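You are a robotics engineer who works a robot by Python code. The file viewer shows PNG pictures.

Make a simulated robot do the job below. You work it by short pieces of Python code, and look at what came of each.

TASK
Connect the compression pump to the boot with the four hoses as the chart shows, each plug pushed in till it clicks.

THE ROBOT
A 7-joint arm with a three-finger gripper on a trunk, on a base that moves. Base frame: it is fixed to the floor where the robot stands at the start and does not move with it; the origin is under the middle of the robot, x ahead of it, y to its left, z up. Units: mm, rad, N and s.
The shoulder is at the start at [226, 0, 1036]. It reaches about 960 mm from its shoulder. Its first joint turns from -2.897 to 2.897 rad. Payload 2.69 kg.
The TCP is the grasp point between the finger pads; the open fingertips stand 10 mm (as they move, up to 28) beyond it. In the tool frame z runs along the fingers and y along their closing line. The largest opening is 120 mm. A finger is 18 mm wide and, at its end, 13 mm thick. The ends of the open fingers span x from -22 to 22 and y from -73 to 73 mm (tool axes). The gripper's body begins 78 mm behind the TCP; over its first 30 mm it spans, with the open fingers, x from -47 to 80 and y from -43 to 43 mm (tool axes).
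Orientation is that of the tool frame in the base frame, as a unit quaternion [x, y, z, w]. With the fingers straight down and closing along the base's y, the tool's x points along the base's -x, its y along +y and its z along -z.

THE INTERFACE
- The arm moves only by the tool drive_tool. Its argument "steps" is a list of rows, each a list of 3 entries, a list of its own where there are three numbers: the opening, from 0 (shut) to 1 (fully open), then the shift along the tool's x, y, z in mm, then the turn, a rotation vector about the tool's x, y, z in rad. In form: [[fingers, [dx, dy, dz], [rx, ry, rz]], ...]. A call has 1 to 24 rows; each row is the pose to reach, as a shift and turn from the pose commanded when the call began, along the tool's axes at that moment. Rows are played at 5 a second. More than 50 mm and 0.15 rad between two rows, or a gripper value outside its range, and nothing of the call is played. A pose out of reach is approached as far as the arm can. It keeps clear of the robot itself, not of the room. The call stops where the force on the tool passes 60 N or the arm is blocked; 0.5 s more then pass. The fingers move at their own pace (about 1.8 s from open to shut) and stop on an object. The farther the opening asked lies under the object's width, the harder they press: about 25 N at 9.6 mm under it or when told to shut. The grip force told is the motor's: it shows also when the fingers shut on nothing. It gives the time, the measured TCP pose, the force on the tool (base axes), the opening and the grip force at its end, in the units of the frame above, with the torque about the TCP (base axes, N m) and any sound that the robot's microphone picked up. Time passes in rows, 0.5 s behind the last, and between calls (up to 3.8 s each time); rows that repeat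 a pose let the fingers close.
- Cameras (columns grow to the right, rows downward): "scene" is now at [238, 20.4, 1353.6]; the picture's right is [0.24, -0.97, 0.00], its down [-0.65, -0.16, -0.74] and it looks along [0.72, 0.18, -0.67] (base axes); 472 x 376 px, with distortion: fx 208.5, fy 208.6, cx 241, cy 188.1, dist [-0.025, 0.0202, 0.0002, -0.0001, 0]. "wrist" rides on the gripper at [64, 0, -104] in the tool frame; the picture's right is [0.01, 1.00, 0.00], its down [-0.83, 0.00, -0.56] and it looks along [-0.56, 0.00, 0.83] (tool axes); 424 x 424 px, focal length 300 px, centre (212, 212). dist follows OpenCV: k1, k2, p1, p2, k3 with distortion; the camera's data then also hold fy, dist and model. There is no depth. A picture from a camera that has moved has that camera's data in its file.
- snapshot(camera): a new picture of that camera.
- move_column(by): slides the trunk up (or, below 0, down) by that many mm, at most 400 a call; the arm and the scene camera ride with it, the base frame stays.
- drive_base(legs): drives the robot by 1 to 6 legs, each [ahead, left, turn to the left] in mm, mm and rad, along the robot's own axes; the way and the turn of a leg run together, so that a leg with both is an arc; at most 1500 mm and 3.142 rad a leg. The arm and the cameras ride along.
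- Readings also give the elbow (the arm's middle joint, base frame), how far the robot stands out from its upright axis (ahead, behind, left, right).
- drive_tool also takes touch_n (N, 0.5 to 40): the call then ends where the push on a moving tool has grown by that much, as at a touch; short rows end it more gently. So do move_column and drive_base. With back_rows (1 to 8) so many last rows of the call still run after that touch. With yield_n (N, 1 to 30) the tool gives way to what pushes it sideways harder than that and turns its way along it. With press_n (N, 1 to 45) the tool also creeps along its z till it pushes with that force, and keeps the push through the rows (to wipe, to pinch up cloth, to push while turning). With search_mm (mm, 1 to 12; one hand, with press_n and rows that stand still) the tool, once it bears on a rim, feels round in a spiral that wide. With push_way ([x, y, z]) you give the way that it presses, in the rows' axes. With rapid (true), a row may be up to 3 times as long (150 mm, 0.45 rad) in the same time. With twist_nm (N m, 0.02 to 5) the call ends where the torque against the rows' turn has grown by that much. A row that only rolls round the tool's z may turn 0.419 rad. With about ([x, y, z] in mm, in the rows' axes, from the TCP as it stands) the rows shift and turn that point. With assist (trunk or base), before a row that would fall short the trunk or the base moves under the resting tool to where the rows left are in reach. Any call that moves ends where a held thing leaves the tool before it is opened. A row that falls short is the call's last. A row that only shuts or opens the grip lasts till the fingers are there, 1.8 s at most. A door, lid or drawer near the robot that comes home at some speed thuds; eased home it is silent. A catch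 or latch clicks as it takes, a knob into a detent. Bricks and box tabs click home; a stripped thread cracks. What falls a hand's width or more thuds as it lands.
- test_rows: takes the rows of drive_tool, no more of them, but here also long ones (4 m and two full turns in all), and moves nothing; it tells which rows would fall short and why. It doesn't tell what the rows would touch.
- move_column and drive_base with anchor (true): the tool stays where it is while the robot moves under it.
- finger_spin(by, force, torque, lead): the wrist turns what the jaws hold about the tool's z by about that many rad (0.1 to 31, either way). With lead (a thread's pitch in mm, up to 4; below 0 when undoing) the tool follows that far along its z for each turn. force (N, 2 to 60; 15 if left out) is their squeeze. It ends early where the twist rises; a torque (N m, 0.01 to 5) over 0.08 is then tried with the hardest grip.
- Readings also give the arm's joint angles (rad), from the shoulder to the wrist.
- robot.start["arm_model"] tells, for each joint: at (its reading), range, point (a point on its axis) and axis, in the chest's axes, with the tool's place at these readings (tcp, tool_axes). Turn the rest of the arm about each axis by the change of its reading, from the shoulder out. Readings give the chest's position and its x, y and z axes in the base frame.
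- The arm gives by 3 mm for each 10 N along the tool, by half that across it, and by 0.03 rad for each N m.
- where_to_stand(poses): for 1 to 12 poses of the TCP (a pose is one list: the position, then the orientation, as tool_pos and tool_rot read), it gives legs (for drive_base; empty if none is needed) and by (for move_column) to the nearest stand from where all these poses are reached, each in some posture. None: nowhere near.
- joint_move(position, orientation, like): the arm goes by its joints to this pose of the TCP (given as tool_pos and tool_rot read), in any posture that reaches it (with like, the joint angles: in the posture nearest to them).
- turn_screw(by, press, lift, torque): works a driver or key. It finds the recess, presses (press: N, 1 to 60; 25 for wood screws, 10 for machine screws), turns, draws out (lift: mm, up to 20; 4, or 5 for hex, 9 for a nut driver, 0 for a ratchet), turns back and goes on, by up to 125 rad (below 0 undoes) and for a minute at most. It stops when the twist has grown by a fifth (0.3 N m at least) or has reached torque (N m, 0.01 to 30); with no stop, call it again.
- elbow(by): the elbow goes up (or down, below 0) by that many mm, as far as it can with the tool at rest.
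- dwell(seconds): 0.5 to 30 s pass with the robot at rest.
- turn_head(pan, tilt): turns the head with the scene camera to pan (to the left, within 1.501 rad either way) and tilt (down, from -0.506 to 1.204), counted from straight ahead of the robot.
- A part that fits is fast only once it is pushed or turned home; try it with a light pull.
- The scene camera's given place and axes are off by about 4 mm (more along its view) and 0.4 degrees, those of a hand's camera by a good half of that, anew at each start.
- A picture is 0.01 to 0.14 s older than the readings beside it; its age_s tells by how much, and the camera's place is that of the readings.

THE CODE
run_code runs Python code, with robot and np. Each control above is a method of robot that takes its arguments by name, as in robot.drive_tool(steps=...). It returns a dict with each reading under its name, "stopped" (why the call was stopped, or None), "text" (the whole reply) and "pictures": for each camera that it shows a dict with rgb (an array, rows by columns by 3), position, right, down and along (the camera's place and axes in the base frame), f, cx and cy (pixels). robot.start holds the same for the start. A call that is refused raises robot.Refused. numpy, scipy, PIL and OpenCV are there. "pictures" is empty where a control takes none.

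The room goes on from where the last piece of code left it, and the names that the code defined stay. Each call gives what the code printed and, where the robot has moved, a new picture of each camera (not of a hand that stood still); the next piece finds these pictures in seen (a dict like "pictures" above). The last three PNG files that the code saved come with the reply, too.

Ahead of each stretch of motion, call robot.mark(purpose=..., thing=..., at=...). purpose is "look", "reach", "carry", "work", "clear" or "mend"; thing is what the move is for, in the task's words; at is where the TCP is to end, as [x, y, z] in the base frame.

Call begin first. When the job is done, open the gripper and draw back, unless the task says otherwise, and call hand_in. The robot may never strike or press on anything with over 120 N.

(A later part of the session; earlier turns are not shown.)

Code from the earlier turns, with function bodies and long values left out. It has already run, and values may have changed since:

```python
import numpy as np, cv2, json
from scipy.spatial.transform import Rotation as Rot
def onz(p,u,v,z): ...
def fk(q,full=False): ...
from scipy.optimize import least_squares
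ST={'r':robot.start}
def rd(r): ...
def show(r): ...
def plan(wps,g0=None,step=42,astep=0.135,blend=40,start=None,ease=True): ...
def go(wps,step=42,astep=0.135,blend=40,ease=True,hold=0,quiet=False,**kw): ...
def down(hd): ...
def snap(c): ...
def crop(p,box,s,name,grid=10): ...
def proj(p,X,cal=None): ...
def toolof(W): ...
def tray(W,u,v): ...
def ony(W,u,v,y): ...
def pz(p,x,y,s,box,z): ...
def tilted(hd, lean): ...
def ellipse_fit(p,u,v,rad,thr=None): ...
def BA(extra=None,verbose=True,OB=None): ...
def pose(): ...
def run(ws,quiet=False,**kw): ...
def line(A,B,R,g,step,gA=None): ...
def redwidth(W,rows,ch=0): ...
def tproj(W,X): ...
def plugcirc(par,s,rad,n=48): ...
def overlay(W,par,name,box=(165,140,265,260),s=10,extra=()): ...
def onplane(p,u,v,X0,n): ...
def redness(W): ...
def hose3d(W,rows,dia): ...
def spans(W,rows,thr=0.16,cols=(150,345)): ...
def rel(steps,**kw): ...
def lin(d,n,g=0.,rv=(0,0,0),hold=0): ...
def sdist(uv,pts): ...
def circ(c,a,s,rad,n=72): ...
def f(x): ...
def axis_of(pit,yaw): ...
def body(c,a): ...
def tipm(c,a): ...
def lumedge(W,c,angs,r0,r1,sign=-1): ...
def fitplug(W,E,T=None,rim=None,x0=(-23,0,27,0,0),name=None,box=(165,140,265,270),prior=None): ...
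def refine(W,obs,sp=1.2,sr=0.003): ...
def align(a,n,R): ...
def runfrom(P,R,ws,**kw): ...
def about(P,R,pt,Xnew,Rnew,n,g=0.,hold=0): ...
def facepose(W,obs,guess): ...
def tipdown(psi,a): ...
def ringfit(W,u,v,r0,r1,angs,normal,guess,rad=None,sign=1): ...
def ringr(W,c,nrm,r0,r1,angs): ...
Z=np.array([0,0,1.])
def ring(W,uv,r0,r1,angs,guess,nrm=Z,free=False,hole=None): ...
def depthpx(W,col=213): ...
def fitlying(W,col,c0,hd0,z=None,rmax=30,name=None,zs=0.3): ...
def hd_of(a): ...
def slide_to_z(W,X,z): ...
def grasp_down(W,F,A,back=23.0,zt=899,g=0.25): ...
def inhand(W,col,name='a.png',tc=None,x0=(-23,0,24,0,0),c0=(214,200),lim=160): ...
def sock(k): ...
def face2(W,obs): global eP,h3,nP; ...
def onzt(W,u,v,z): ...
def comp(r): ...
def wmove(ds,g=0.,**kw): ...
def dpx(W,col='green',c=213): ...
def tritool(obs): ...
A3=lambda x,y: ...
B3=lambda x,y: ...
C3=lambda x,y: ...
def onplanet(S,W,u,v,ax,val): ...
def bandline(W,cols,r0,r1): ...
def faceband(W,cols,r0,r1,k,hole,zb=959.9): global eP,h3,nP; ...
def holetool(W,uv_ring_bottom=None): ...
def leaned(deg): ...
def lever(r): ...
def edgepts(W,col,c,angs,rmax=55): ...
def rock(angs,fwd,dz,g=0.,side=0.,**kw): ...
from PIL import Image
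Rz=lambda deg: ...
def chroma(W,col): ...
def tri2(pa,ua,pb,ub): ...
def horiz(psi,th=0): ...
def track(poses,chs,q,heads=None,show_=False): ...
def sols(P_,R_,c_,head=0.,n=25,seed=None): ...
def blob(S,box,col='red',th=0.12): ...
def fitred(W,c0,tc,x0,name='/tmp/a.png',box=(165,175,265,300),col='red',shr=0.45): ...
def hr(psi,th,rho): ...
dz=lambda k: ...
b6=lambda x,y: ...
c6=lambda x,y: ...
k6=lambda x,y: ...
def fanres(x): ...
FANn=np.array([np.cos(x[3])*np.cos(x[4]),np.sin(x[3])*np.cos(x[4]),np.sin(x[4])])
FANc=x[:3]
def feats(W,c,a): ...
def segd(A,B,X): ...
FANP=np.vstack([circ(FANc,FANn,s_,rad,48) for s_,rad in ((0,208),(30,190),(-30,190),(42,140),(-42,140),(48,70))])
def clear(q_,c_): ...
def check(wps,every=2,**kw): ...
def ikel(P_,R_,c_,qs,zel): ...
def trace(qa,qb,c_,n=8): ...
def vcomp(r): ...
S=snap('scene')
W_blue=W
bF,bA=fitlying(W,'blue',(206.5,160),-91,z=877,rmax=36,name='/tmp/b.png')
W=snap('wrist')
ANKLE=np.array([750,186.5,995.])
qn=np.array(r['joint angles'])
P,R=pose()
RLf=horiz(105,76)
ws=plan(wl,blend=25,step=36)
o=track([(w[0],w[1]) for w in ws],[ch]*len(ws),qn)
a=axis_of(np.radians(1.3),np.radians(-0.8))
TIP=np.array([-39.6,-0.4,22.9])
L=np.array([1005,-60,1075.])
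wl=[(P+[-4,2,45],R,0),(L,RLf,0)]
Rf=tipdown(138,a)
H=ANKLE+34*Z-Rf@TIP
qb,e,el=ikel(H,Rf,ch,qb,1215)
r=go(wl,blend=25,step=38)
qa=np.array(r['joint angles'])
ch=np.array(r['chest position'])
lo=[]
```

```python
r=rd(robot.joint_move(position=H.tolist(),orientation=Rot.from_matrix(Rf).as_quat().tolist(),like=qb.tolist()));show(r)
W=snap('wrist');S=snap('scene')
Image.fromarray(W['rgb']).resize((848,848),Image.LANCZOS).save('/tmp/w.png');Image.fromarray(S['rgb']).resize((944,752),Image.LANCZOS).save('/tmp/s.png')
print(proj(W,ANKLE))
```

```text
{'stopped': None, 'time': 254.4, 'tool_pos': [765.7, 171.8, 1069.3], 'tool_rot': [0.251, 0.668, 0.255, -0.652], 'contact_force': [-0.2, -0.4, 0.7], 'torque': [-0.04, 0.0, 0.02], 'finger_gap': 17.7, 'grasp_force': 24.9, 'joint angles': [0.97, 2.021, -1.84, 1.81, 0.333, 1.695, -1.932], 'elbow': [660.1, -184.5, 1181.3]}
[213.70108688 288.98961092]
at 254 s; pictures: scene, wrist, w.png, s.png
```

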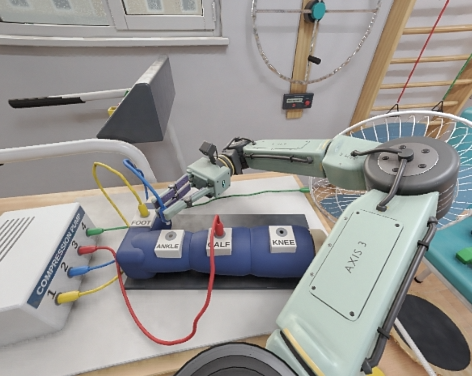

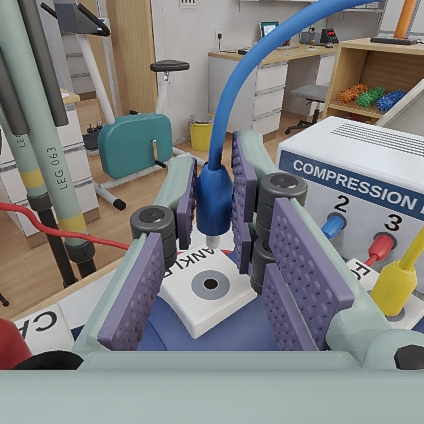

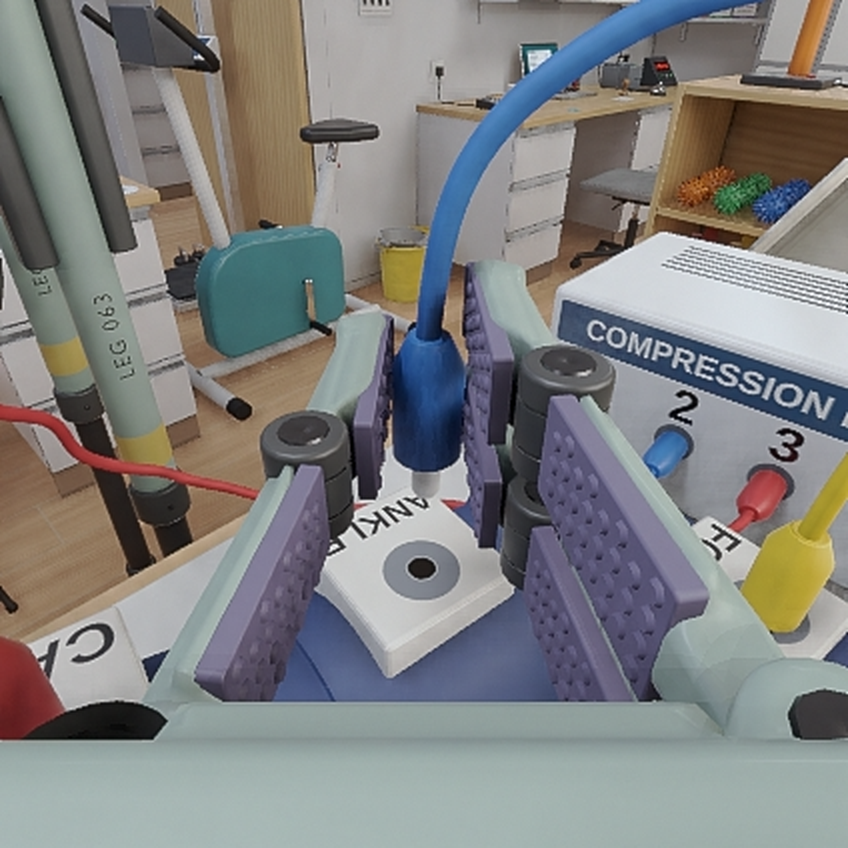

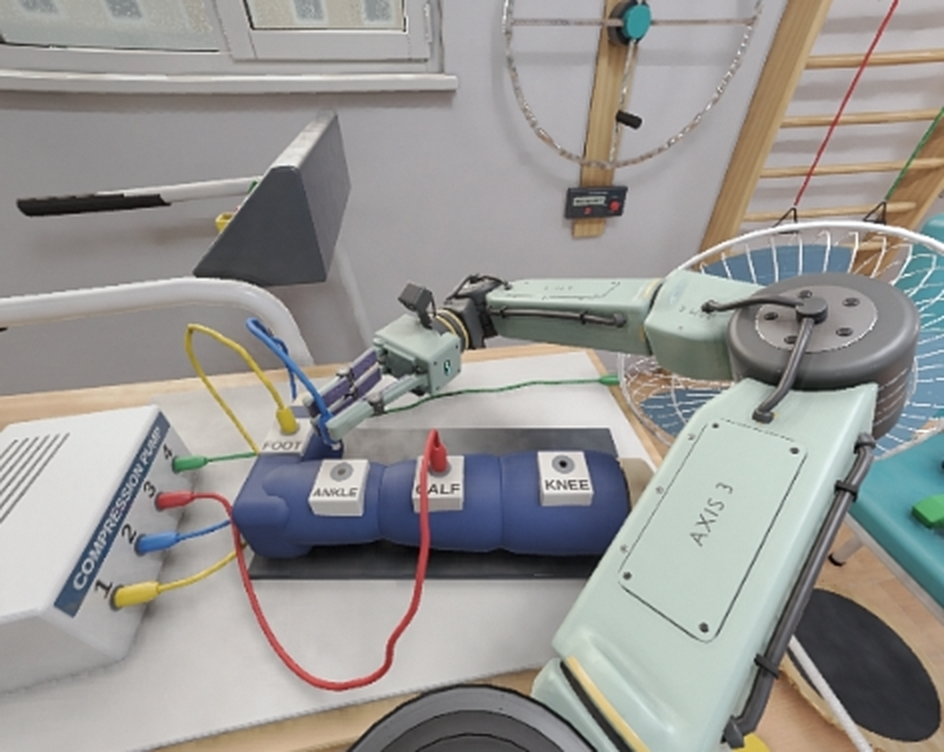

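```python
W=snap('wrist');P,R=toolof(W);print(P,pose()[0])
X=ring(W,(210.7,285),11,24,list(range(0,360,12)),ANKLE,nrm=Z,hole=(210.7,284))
print('in tool',(R.T@(X-P)).round(1))
X2=ring(W,(210.7,285),11,24,list(range(0,360,12)),ANKLE,nrm=Z,free=True)
crop(W,(180,155,250,305),7,'/tmp/a.png')
print(tri2(W,(210.7,284),S,(170.5,236.3)))
```

```text
[ 764.98144606  171.18600081 1068.74701392] [ 765.34072303  171.4930004  1069.02350696]
ring [746.  187.5 995. ] [0.3 0.3 0.4] tilt [0. 0.] rms 0.42
in tool [-73.3  -1.5  26.5]
ring [746.  187.5 994.9] [0.5 0.4 0.7] tilt [0.001 0.001] rms 0.42
(array([746.9, 185. , 996.3]), np.float64(3.2))
at 255 s; pictures: a.png
```

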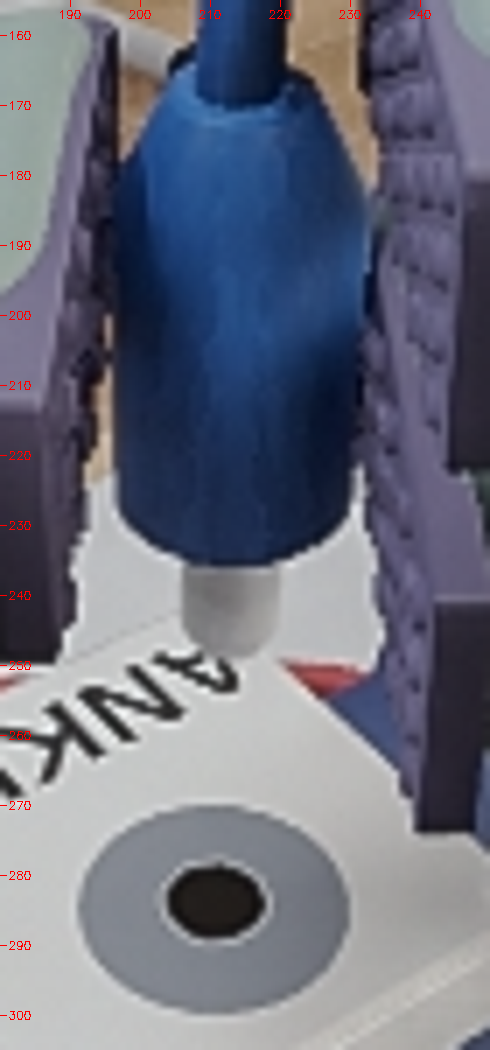

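```python
Xh=P+R@np.array([-73.3,-1.45,26.5]);ANKLE=Xh.copy()
Rn=align(a,-Z,R)
ws=about(P,R,TIP,Xh+3.5*Z,Rn,4,hold=1)
robot.mark(purpose='work',thing='blue plug into the ANKLE socket',at=(Xh-14*Z-Rn@TIP).round().tolist())
r=runfrom(P,R,ws)
W=snap('wrist');crop(W,(180,205,250,275),13,'/tmp/a.png')
P,R=toolof(W);print(proj(W,Xh),proj(W,P+R@TIP),proj(W,P+R@TIP-3.5*Z))
```

```text
{'stopped': None, 'time': 255.9, 'tool_pos': [763.7, 173.0, 1038.5], 'tool_rot': [0.25, 0.671, 0.255, -0.65], 'contact_force': [-1.1, 0.4, -0.3], 'torque': [-0.03, 0.02, -0.02], 'finger_gap': 17.7, 'grasp_force': 24.3, 'joint angles': [0.984, 1.888, -1.798, 1.824, 0.215, 1.642, -1.88], 'elbow': [665.7, -198.3, 1140.0]}
{"joints allow a turn about the tool's z of": [5.061, -2.443]}
[211.96313512 249.86623839] [212.79784031 246.29419643] [212.63630659 251.03268209]
at 256 s; pictures: scene, wrist, a.png
```

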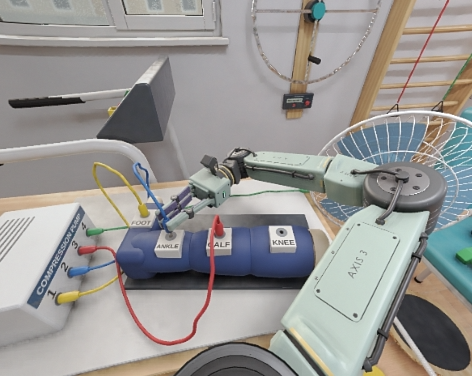

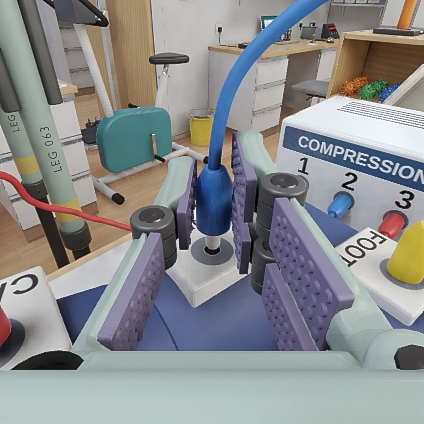

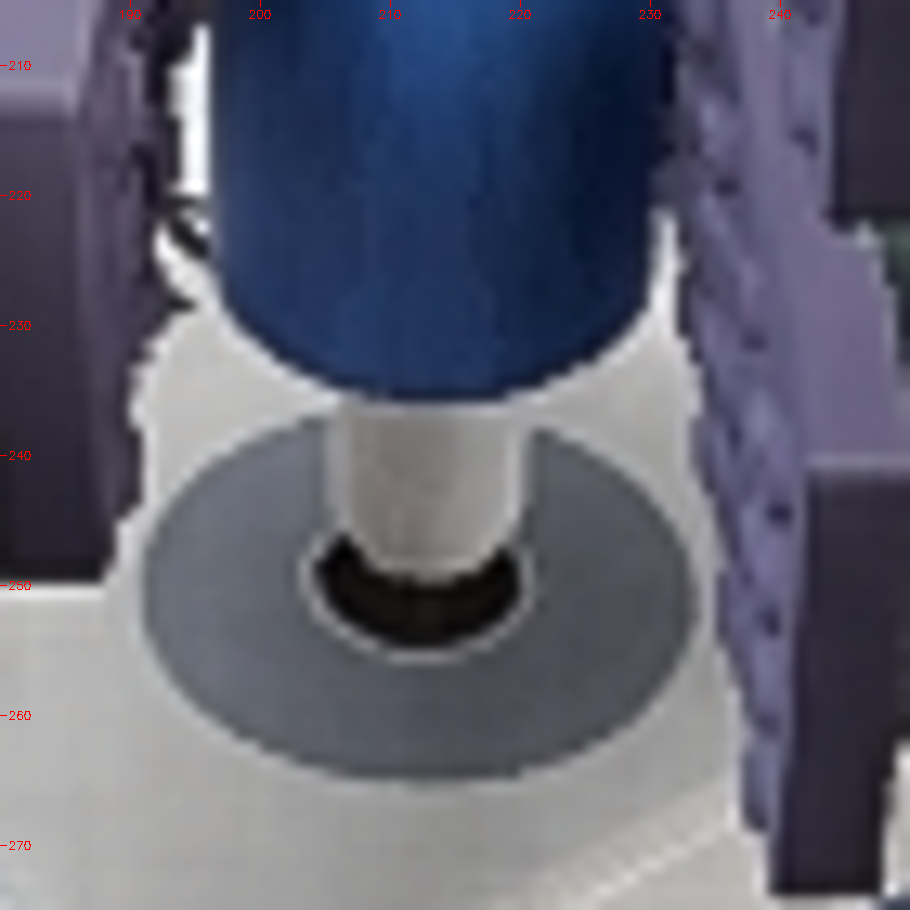

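```python
off=R@np.array([0,-0.35,0.1])
ds=[off-k*Z for k in (2,4,6,8,10,12,14,16,18,20,21.7,21.7,21.7)]
r=wmove(ds,touch_n=20);print(vcomp(r),r['elbow'])
W=snap('wrist');crop(W,(180,185,250,265),12,'/tmp/a.png')
```

```text
None [762.4, 173.1, 1021.1] 17.7 [0.11, 0.06, -0.05] axial -0.2 side 2.6 up 9.6 heard snap
F [2.6 0.2 9.6] heard snap [666.7, -198.4, 1125.9]
at 259 s; pictures: scene, wrist, a.png
```

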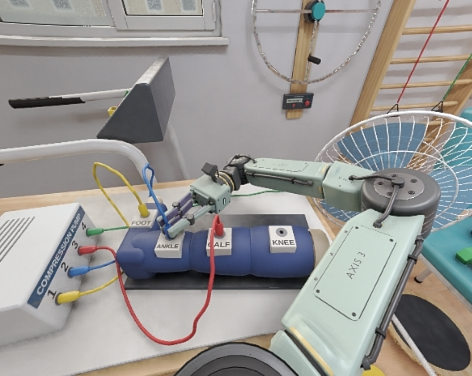

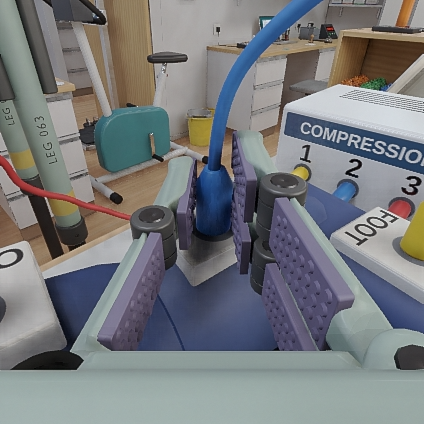

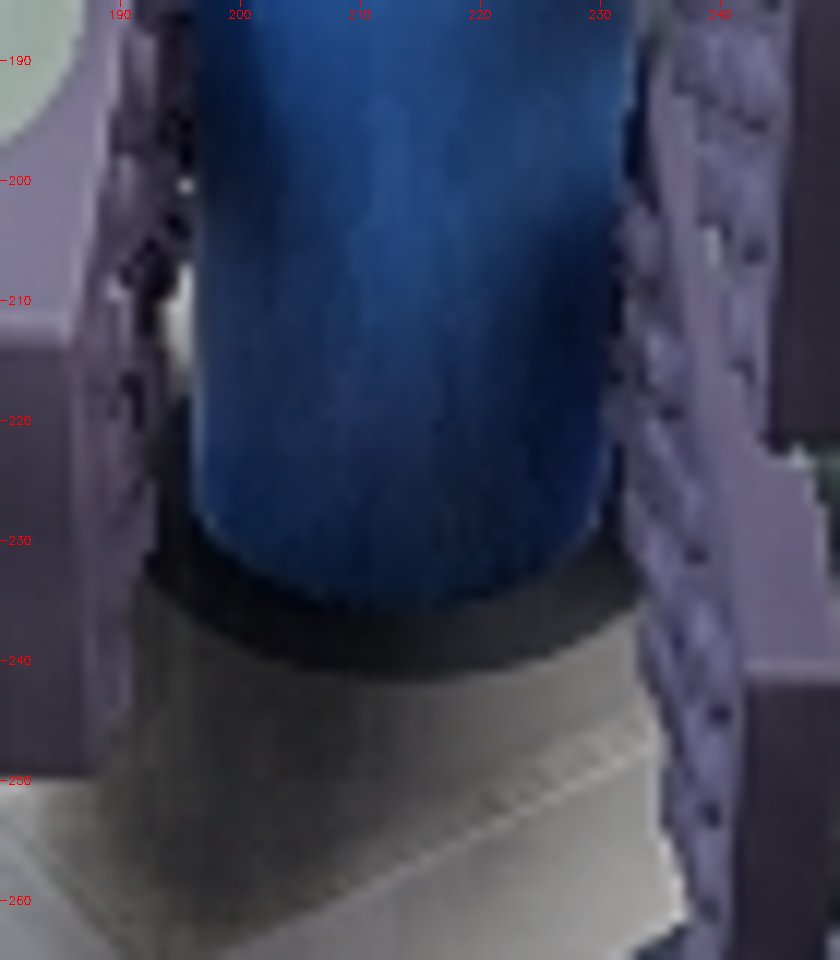

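```python
robot.mark(purpose='work',thing='blue plug in ANKLE: light pull to check',at=[763,173,1022])
r=wmove([2.5*Z,4.4*Z,5.7*Z,5.7*Z,5.7*Z]);print(vcomp(r))
W=snap('wrist');crop(W,(180,185,250,265),8,'/tmp/a.png')
if r.get('heard') is None:
    r=wmove([-2.5*Z,-4*Z,-4*Z]);print(vcomp(r))
    P,R=pose();robot.mark(purpose='clear',thing='blue plug in ANKLE',at=(P-60*R[:,2]+25*Z).round().tolist())
    r=rel([[0.,(R.T@(1.8*Z)).round(2).tolist(),[0,0,0]],[0.25,(R.T@(2.8*Z)).round(2).tolist(),[0,0,0]]])
    W=snap('wrist');crop(W,(180,185,250,265),8,'/tmp/b.png')
g_=chroma(W_blue,'green')
for v in (5,40,80,110,140,170,195):
    u=np.argmax(g_[v,60:160])+60;k=np.nonzero(g_[v,u-9:u+10]>0.06)[0]+u-9;print(v,onz(W_blue,k.mean()+.5,v+.5,872.5),len(k))
S=snap('scene');crop(S,(150,165,330,215),5.5,'/tmp/s.png')
```

```text
None [762.3, 173.4, 1021.3] 17.7 [-0.04, -0.1, -0.02] axial 3.2 side -0.0 up -10.2 heard None
F [ -0.5   3.2 -10.2] heard None
None [762.4, 173.1, 1021.2] 17.7 [0.13, 0.0, -0.07] axial 2.2 side 1.2 up 2.2 heard None
F [0.9 2.3 2.2] heard None
{'stopped': None, 'time': 261.4, 'tool_pos': [762.2, 172.9, 1022.0], 'tool_rot': [0.251, 0.67, 0.257, -0.649], 'contact_force': [0.7, -0.4, -0.2], 'torque': [0.03, -0.03, 0.05], 'finger_gap': 30.3, 'grasp_force': 0.1, 'joint angles': [0.983, 1.861, -1.817, 1.833, 0.187, 1.625, -1.895], 'elbow': [665.3, -201.8, 1129.1]}
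{"joints allow a turn about the tool's z of": [5.061, -2.269]}
5 [1000.   -32.8  872.5] 12
40 [1002.4  -46.9  872.5] 11
80 [1006.1  -65.   872.5] 11
110 [1009.3  -80.4  872.5] 11
140 [1008.9  -97.6  872.5] 10
170 [1004.8 -117.1  872.5] 9
195 [1003.9 -135.2  872.5] 10
at 261 s; pictures: scene, wrist, a.png, b.png, s.png
```

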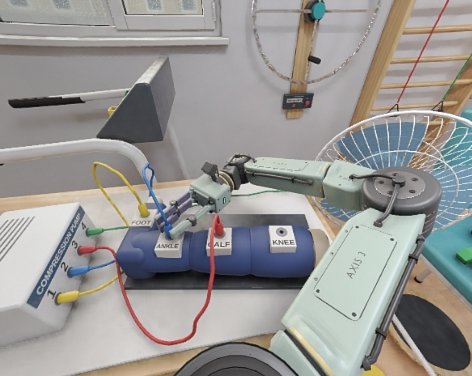

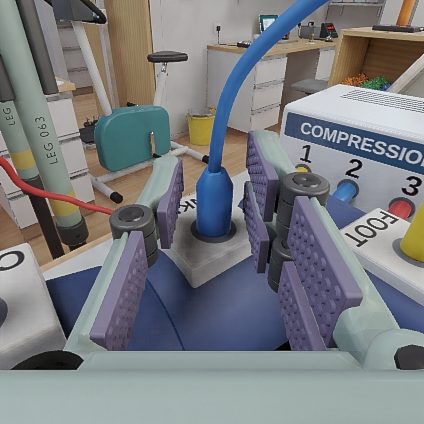

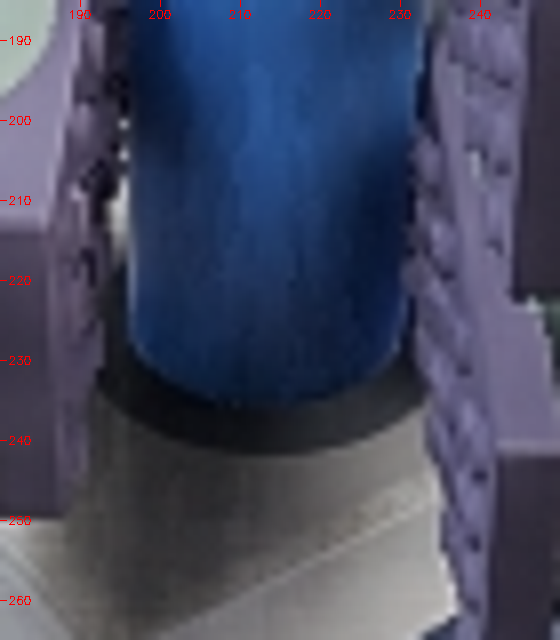

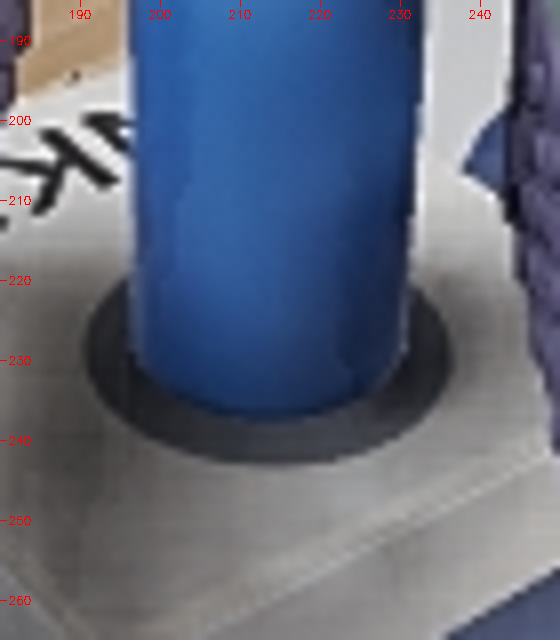

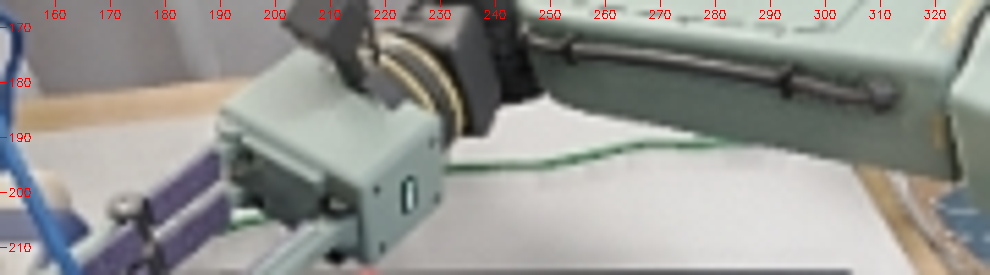

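```python
G=np.array([1008.3,-90,925.]);Rg=down(90)
P,R=pose()
wps=[(P-50*R[:,2]+16*Z,R,0.25),(np.array([950,-10,1005.]),horiz(112,62),0.25),(G,Rg,0.22)]
check(wps,blend=35,step=38)
r=ST['r'];ch=np.array(r['chest position'])
for zel in (1100,1150):
    q_,e,el=ikel(G-[0,0,25],Rg,ch,np.array([0.86,1.9,-1.77,1.2,-1.19,1.5,-1.25]),zel);print(el.round(),clear(q_,ch))
```

```text
16 rows; every row is in reach
   [ 777.  160. 1028.] [ 0.99  1.86 -1.82  1.77  0.19  1.68 -1.88] 0.0 [ 666. -200. 1129.] {'fan': (105, 'fore'), 'red': (60, 'hand'), 'leg': (38, 'hand')}
   [ 821.  118. 1034.] [ 0.99  1.93 -1.82  1.6   0.13  1.77 -1.85] 0.0 [ 663. -194. 1150.] {'fan': (81, 'fore'), 'red': (101, 'hand'), 'leg': (81, 'fore')}
   [ 855.   85. 1027.] [ 1.    2.02 -1.84  1.5   0.    1.76 -1.84] 0.0 [ 653. -187. 1180.] {'fan': (77, 'fore'), 'red': (129, 'up'), 'leg': (111, 'hand')}
   [ 888.   51. 1019.] [ 1.    2.1  -1.87  1.43 -0.12  1.71 -1.85] 0.0 [ 645. -177. 1207.] {'fan': (83, 'fore'), 'red': (132, 'up'), 'leg': (127, 'up')}
   [ 922.   18. 1011.] [ 1.01  2.15 -1.87  1.38 -0.28  1.63 -1.81] 0.0 [ 638. -170. 1223.] {'fan': (93, 'fore'), 'red': (134, 'up'), 'leg': (137, 'up')}
   [954. -16. 998.] [ 1.02  2.15 -1.82  1.38 -0.5   1.54 -1.71] 0.0 [ 635. -172. 1224.] {'fan': (101, 'fore'), 'red': (136, 'up'), 'leg': (139, 'up')}
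   [979. -49. 966.] [ 1.    2.15 -1.86  1.39 -0.69  1.44 -1.54] 0.0 [ 640. -168. 1223.] {'fan': (92, 'hand'), 'red': (134, 'up'), 'leg': (136, 'up')}
   [1003.  -83.  932.] [ 0.94  2.15 -1.95  1.39 -0.87  1.36 -1.35] 0.0 [ 653. -159. 1221.] {'fan': (79, 'hand'), 'red': (129, 'up'), 'leg': (130, 'up')}
   [1008.  -90.  925.] [ 0.93  2.15 -1.98  1.39 -0.91  1.34 -1.31] 0.0 [ 658. -156. 1220.] {'fan': (77, 'hand'), 'red': (127, 'up'), 'leg': (128, 'up')}
[ 668. -207. 1100.] {'fan': (54, 'fore'), 'red': (123, 'up'), 'leg': (56, 'up')}
[ 662. -195. 1150.] {'fan': (66, 'fore'), 'red': (126, 'up'), 'leg': (92, 'up')}
at 261 s; pictures: scene, wrist
```

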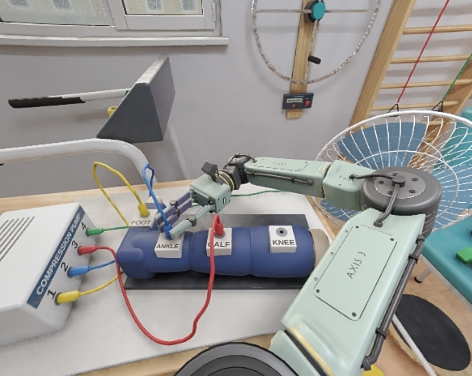

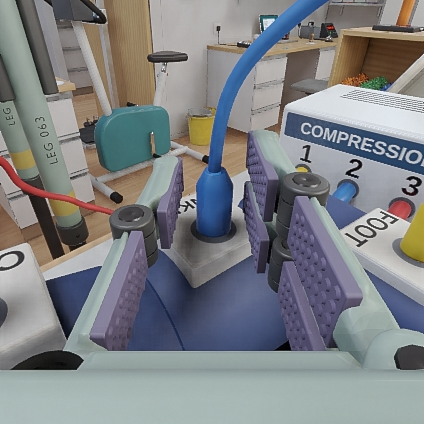

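```python
robot.mark(purpose='reach',thing='green hose, to draw its plug back from the fan',at=[1008,-90,900])
r=go(wps,blend=35,step=38,hold=1)
W=snap('wrist');g_=chroma(W,'green')
for v in (20,60,100,140,170,200,230,260):
    u=np.argmax(g_[v,185:245])+185;k=np.nonzero(g_[v,u-9:u+10]>0.07)[0]+u-9
    if len(k): print(v,onz(W,k.mean()+.5,v+.5,872.5),len(k))
print(toolof(W)[0])
Image.fromarray(W['rgb']).resize((848,848),Image.LANCZOS).save('/tmp/w.png')
```

```text
{'stopped': None, 'time': 265.2, 'tool_pos': [1009.2, -88.0, 926.8], 'tool_rot': [0.707, 0.708, -0.001, 0.002], 'contact_force': [-0.5, 0.4, 0.2], 'torque': [-0.02, 0.03, -0.01], 'finger_gap': 27.6, 'grasp_force': 0.1, 'joint angles': [0.979, 1.925, -1.658, 1.389, -1.211, 1.553, -1.187], 'elbow': [661.7, -192.3, 1153.3]}
{"joints allow a turn about the tool's z of": [4.189, -1.745]}
20 [997.1 -25.4 872.5] 13
60 [1000.   -41.3  872.5] 12
100 [1003.6  -59.5  872.5] 12
140 [1007.8  -80.6  872.5] 10
170 [1007.6  -98.6  872.5] 11
200 [1003.7 -119.1  872.5] 10
230 [1001.8 -142.4  872.5] 9
260 [ 998.6 -169.2  872.5] 9
[1008.64900195  -89.18001745  927.17342559]
at 265 s; pictures: scene, wrist, w.png
```

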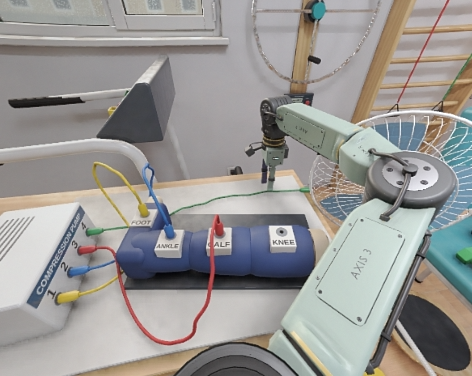

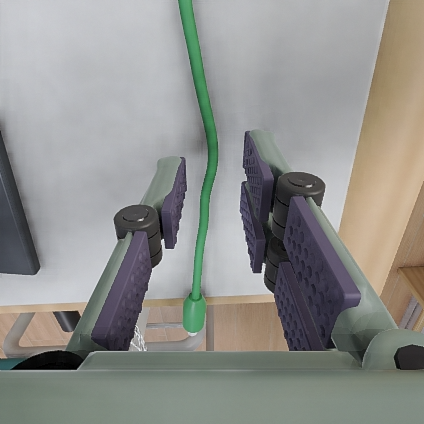

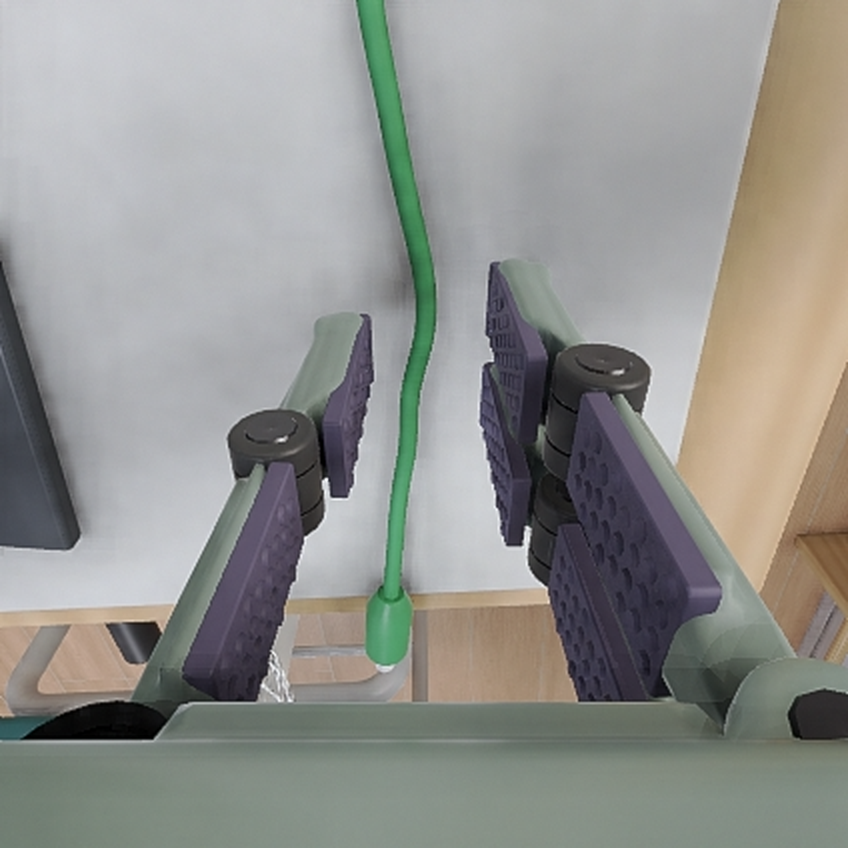

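```python
P,R=toolof(W)
G=np.array([1007.3,-89.5,900.])
ws=line(P,G+[0,0,7],Rg,0.16,7,gA=0.22)+line(G+[0,0,7],G-[0,0,4],Rg,0.16,1.4)
r=runfrom(P,R,ws,touch_n=3)
r=rel([[0.03,[0,0,0.6],[0,0,0]]]*3)
W=snap('wrist');crop(W,(150,110,280,270),6,'/tmp/a.png')
```

```text
{'stopped': "stopped in row 9: the force on the tool changed by as much as was asked; the commanded pose now lies on the row's line, as far along as the tool got", 'time': 267.8, 'tool_pos': [1008.7, -88.4, 899.0], 'tool_rot': [0.706, 0.708, -0.003, -0.001], 'contact_force': [0.2, -0.6, 2.0], 'torque': [0.02, 0.0, -0.01], 'finger_gap': 18.7, 'grasp_force': 0.0, 'joint angles': [0.983, 1.894, -1.682, 1.41, -1.234, 1.524, -1.178], 'elbow': [664.0, -197.2, 1142.7]}
{"joints allow a turn about the tool's z of": [4.189, -1.745], 'stopped in row 9': "the force on the tool changed by as much as was asked; the commanded pose now lies on the row's line, as far along as the tool got"}
{'stopped': None, 'time': 268.9, 'tool_pos': [1007.5, -90.1, 900.0], 'tool_rot': [0.706, 0.708, -0.002, -0.001], 'contact_force': [-0.2, 0.4, 1.6], 'torque': [0.0, -0.01, 0.01], 'finger_gap': 5.7, 'grasp_force': 5.4, 'joint angles': [0.983, 1.892, -1.682, 1.412, -1.236, 1.522, -1.178], 'elbow': [664.0, -197.2, 1142.7]}
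{'mean force': [0.35, 0.38, 0.74], "joints allow a turn about the tool's z of": [4.189, -1.745]}
at 269 s; pictures: scene, wrist, a.png
```

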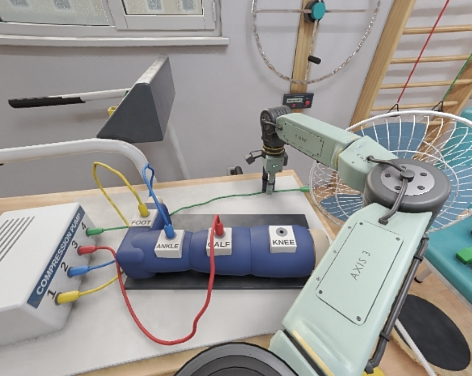

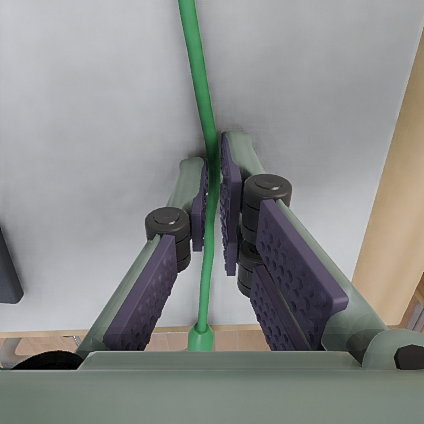

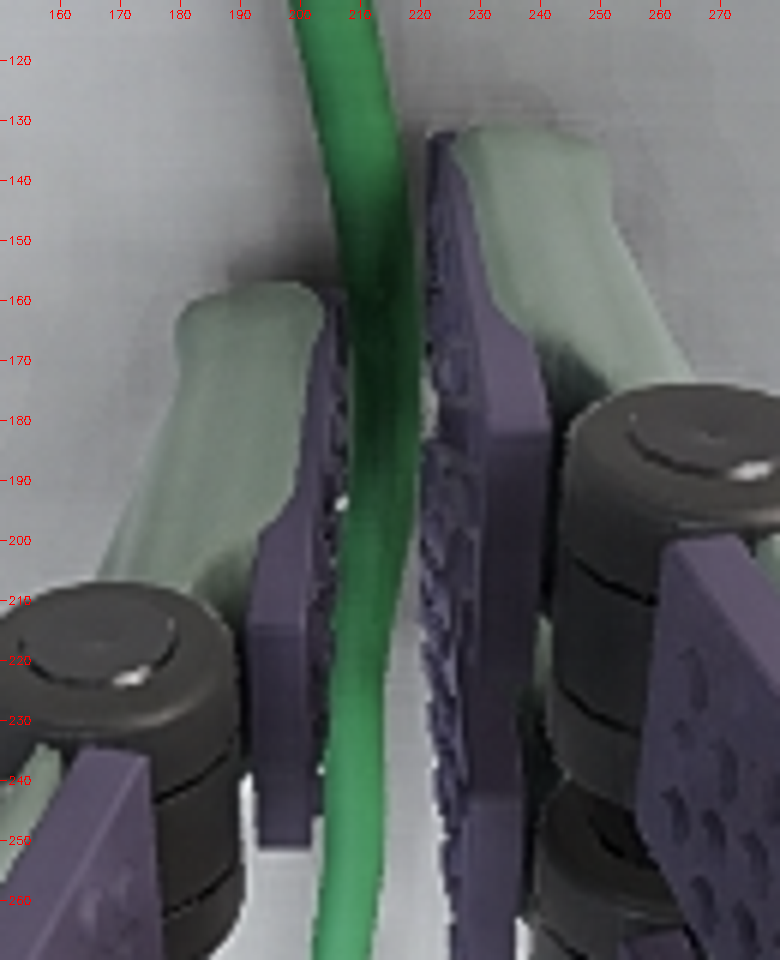

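```python
robot.mark(purpose='work',thing='green hose: draw its plug back onto the mat, away from the fan',at=[1010,25,904])
ds=[np.array(v,float) for v in ((0,4,5),(0,14,8),(0.5,30,8),(1,48,8),(1.5,66,8),(2,84,8),(2,100,7),(2,110,5),(2,114,3.5))]
r=wmove(ds,g=0.03)
W=snap('wrist');Image.fromarray(W['rgb']).resize((848,848),Image.LANCZOS).save('/tmp/w.png')
S=snap('scene');crop(S,(150,160,330,225),5.5,'/tmp/s.png')
```

```text
None [1011.7, 23.9, 901.4] 5.7 [-0.01, -0.01, 0.0] axial -0.7 side 0.3 up -1.1 heard None
at 271 s; pictures: scene, wrist, w.png, s.png
```

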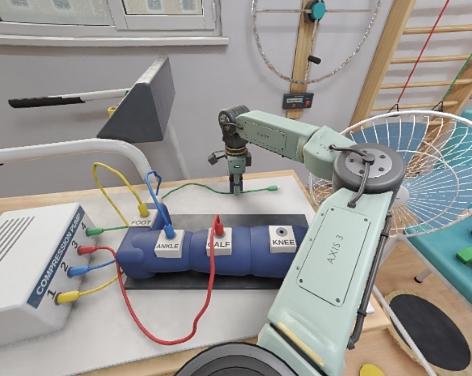

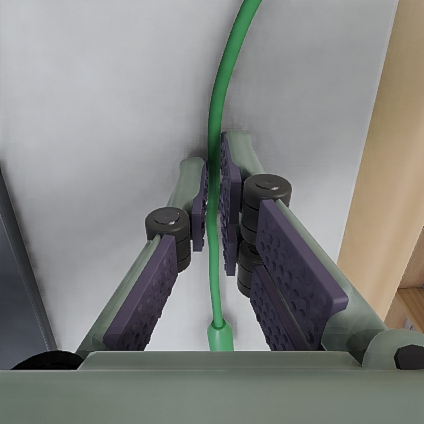

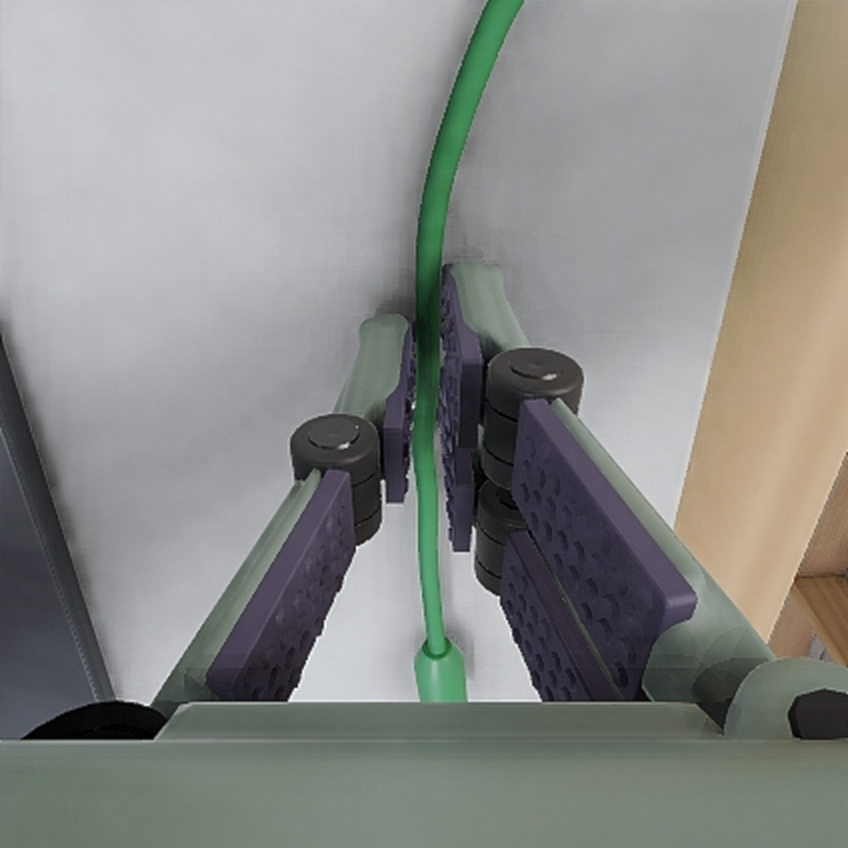

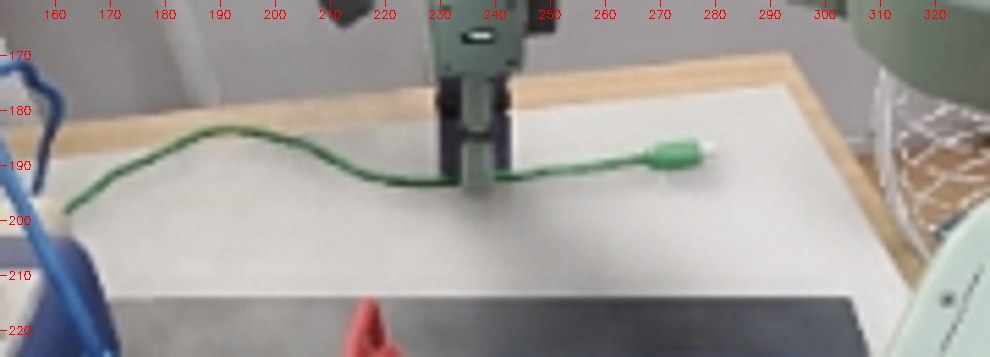

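```python
r=rel([[0.2,[0,0,0],[0,0,0]]])
S=snap('scene');W=snap('wrist')
g_=chroma(S,'green')[175:205,250:310];v,u=np.nonzero(g_>0.09);k=u>=u.max()-9;uv=(u[k].mean()+250.5,v[k].mean()+175.5);Xc=onz(S,*uv,877);print(uv,Xc)
g2=chroma(W,'green');k=np.nonzero(g2[340,170:260]>0.06)[0]+170;Xw=onz(W,k.mean()+.5,340.5,877);print(Xw)
gA=np.array([np.cos(np.radians(-87)),np.sin(np.radians(-87)),0]);gF=np.array([Xw[0]+1,Xc[1]-15,877.])
G=gF-25*gA;G[2]=936;Rg=down(hd_of(gA));print(G)
assert G[1]>-125 and 985<G[0]<1040
P,R=pose()
robot.mark(purpose='reach',thing='green hose, plug for the boot',at=G.round().tolist())
r=go([(P+[0,-8,26],R,0.2),(G,Rg,0.25)],step=32,blend=20,hold=2)
W=snap('wrist');uv=proj(W,gF-16*gA);print(uv)
crop(W,(150,90,280,250),6,'/tmp/a.png')
```

```text
{'stopped': None, 'time': 271.9, 'tool_pos': [1011.7, 23.7, 901.4], 'tool_rot': [0.706, 0.708, -0.003, -0.001], 'contact_force': [0.0, -0.3, 0.2], 'torque': [0.02, 0.01, 0.02], 'finger_gap': 23.8, 'grasp_force': 0.1, 'joint angles': [0.829, 1.915, -1.674, 1.489, -1.218, 1.508, -0.949], 'elbow': [701.6, -160.8, 1151.7]}
{'mean force': [-0.17, -0.22, -0.21], "joints allow a turn about the tool's z of": [4.014, -2.094]}
(np.float64(274.09090909090907), np.float64(194.5909090909091)) [ 982.9 -104.4  877. ]
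[ 986.2 -109.4  877. ]
[985.89160109 -94.43426163 936.        ]
{'stopped': None, 'time': 274.1, 'tool_pos': [986.9, -97.4, 937.3], 'tool_rot': [0.688, 0.725, 0.0, -0.001], 'contact_force': [0.6, 0.6, 0.4], 'torque': [0.01, -0.02, 0.04], 'finger_gap': 29.6, 'grasp_force': 0.1, 'joint angles': [1.054, 1.897, -1.569, 1.464, -1.244, 1.606, -1.215], 'elbow': [644.0, -209.9, 1145.8]}
{'mean force': [-0.01, -0.02, -0.02], "joints allow a turn about the tool's z of": [4.363, -1.745]}
[211.75735666 160.55131423]
at 274 s; pictures: scene, wrist, a.png
```

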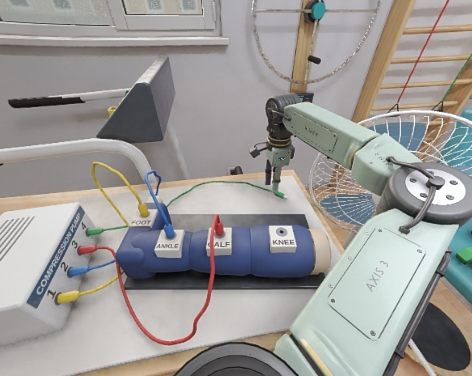

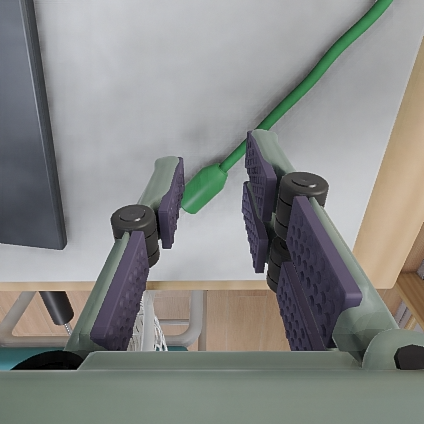

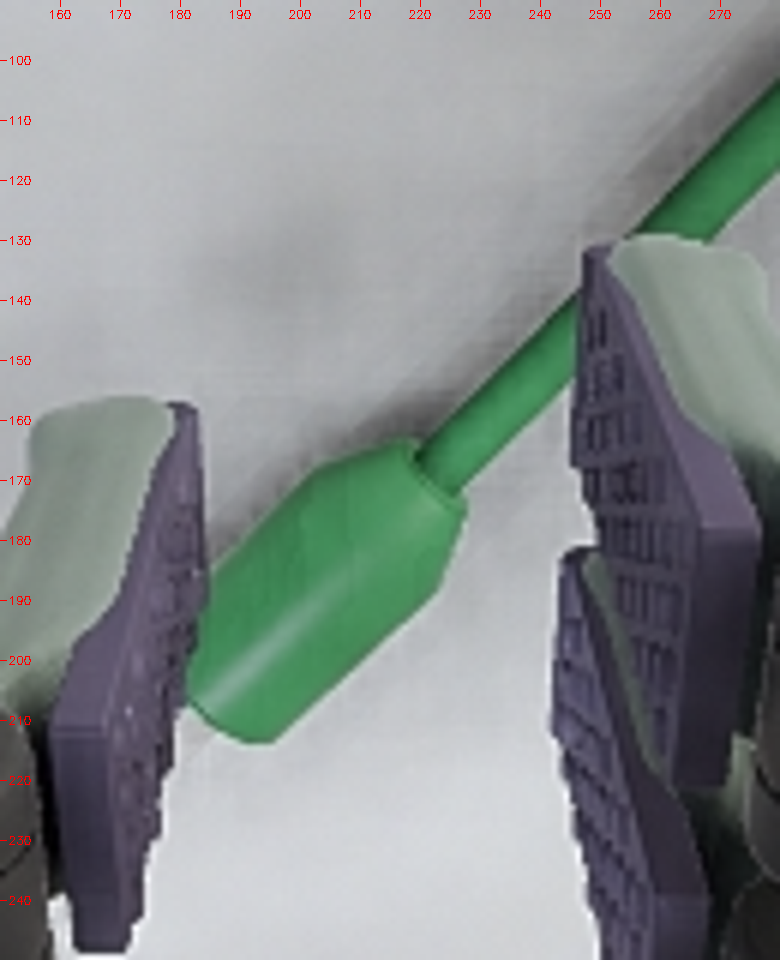

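```python
for i in range(2):
    W=snap('wrist');g_=chroma(W,'green')[150:230,170:240];v,u=np.nonzero(g_>0.07);print(u.mean()+170,v.mean()+150)
def fitlying2(W,col,c0,hd0,angs,rmax=36,name=None):
    X0=onz(W,*c0,877);a0=np.array([np.cos(np.radians(hd0)),np.sin(np.radians(hd0)),0]);d_=proj(W,X0+10*a0)-proj(W,X0);an=np.degrees(np.arctan2(d_[0],d_[1]))
    E=edgepts(W,col,c0,[an+k for k in angs],rmax=rmax);E=E[E[:,0]>186.5]
    def f(x):
        a_=np.array([np.cos(x[2]),np.sin(x[2]),0]);return sdist(proj(W,body(np.r_[x[:2],877],a_)),E)/0.3
    s=least_squares(f,np.r_[(X0+16*a0)[:2],np.radians(hd0)],loss='soft_l1',x_scale=[1,1,.03]);x=s.x;a_=np.array([np.cos(x[2]),np.sin(x[2]),0]);F_=np.r_[x[:2],877]
    print(F_.round(1),np.degrees(x[2]).round(1),np.std(s.fun).round(2))
    box=(160,145,250,235);sc=9;crop(W,box,sc,name);im=np.array(Image.open(name))
    for u,v in proj(W,np.vstack([body(F_,a_)[::2],tipm(F_,a_)[72::3]])): cv2.circle(im,(int((u-box[0])*sc),int((v-box[1])*sc)),1,(255,0,255),-1)
    Image.fromarray(im).save(name);return F_,a_
gF,gA=fitlying2(W,'green',(205,189),-125,range(-152,153,8),name='/tmp/a.png')
G=gF-25*gA;G[2]=900;Rg=down(hd_of(gA));print(G,hd_of(gA))
r=ST['r'];ch=np.array(r['chest position'])
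for zel in (1100,1130):
    q_,e,el=ikel(G,Rg,ch,np.array(r['joint angles']),zel);print(el.round(),clear(q_,ch))
corners=np.array([[x_,y_,z_] for x_,ys in ((-48,(-24,24)),(-30,(-44,44)),(30,(-44,44))) for y_ in ys for z_ in (-78,-100,-130,-160)])
Cw=G+corners@Rg.T;print('hand corners to fan',np.linalg.norm(Cw[:,None]-np.vstack([FANP,circ(FANc,FANn,0,210,360)])[None],axis=2).min().round())
```

```text
206.981783919598 183.39824120603015
206.9855527638191 183.375
[ 971.6 -134.1  877. ] -130.0 0.65
[ 987.67495543 -114.93126795  900.        ] 49.9837677192779
[ 645. -225. 1100.] {'fan': (41, 'fore'), 'red': (130, 'up'), 'leg': (69, 'up')}
[ 641. -219. 1130.] {'fan': (43, 'hand'), 'red': (132, 'up'), 'leg': (89, 'up')}
hand corners to fan 37.0
at 274 s; pictures: a.png
```

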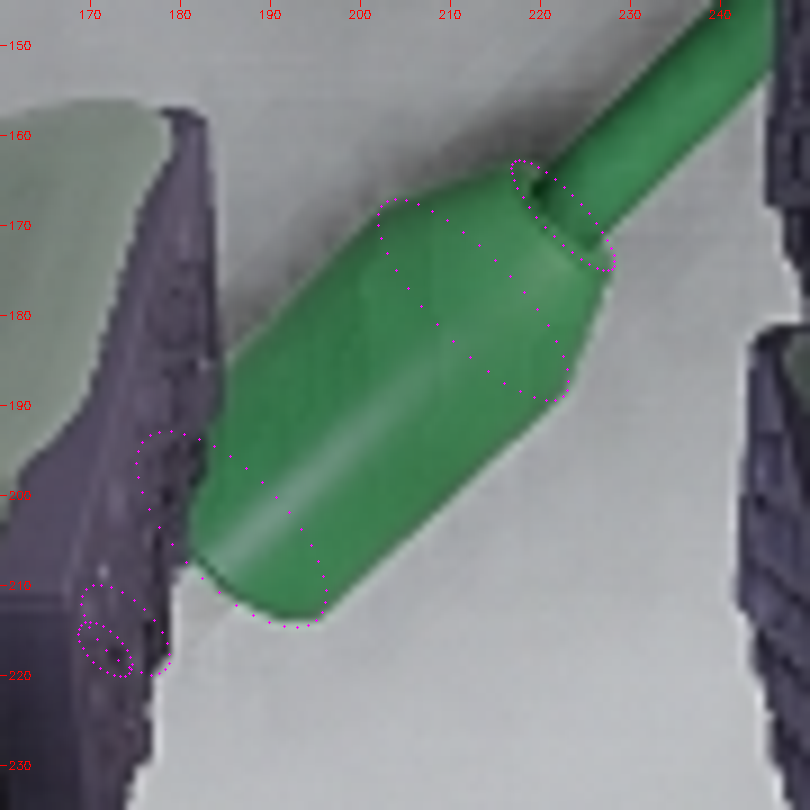

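```python
P,R=toolof(W)
ws=about(P,R,np.zeros(3),G+[0,0,20],Rg,6,g=0.25)+line(G+[0,0,20],G+[0,0,6],Rg,0.25,7)+line(G+[0,0,6],G-[0,0,5],Rg,0.25,1.3)
robot.mark(purpose='reach',thing='green hose, plug for the boot',at=G.round().tolist())
r=runfrom(P,R,ws,touch_n=3.5)
W=snap('wrist');crop(W,(150,130,280,290),6,'/tmp/a.png')
```

```text
{'stopped': "stopped in row 17: the force on the tool changed by as much as was asked; the commanded pose now lies on the row's line, as far along as the tool got", 'time': 278.1, 'tool_pos': [985.5, -111.7, 900.9], 'tool_rot': [0.907, 0.422, 0.0, -0.001], 'contact_force': [0.0, -0.4, 0.8], 'torque': [-0.01, -0.01, -0.01], 'finger_gap': 29.6, 'grasp_force': 0.1, 'joint angles': [1.072, 1.904, -1.669, 1.485, -1.229, 1.506, -0.492], 'elbow': [641.0, -215.4, 1144.2]}
{"joints allow a turn about the tool's z of": [3.491, -2.443], 'stopped in row 17': "the force on the tool changed by as much as was asked; the commanded pose now lies on the row's line, as far along as the tool got"}
at 278 s; pictures: scene, wrist, a.png
```

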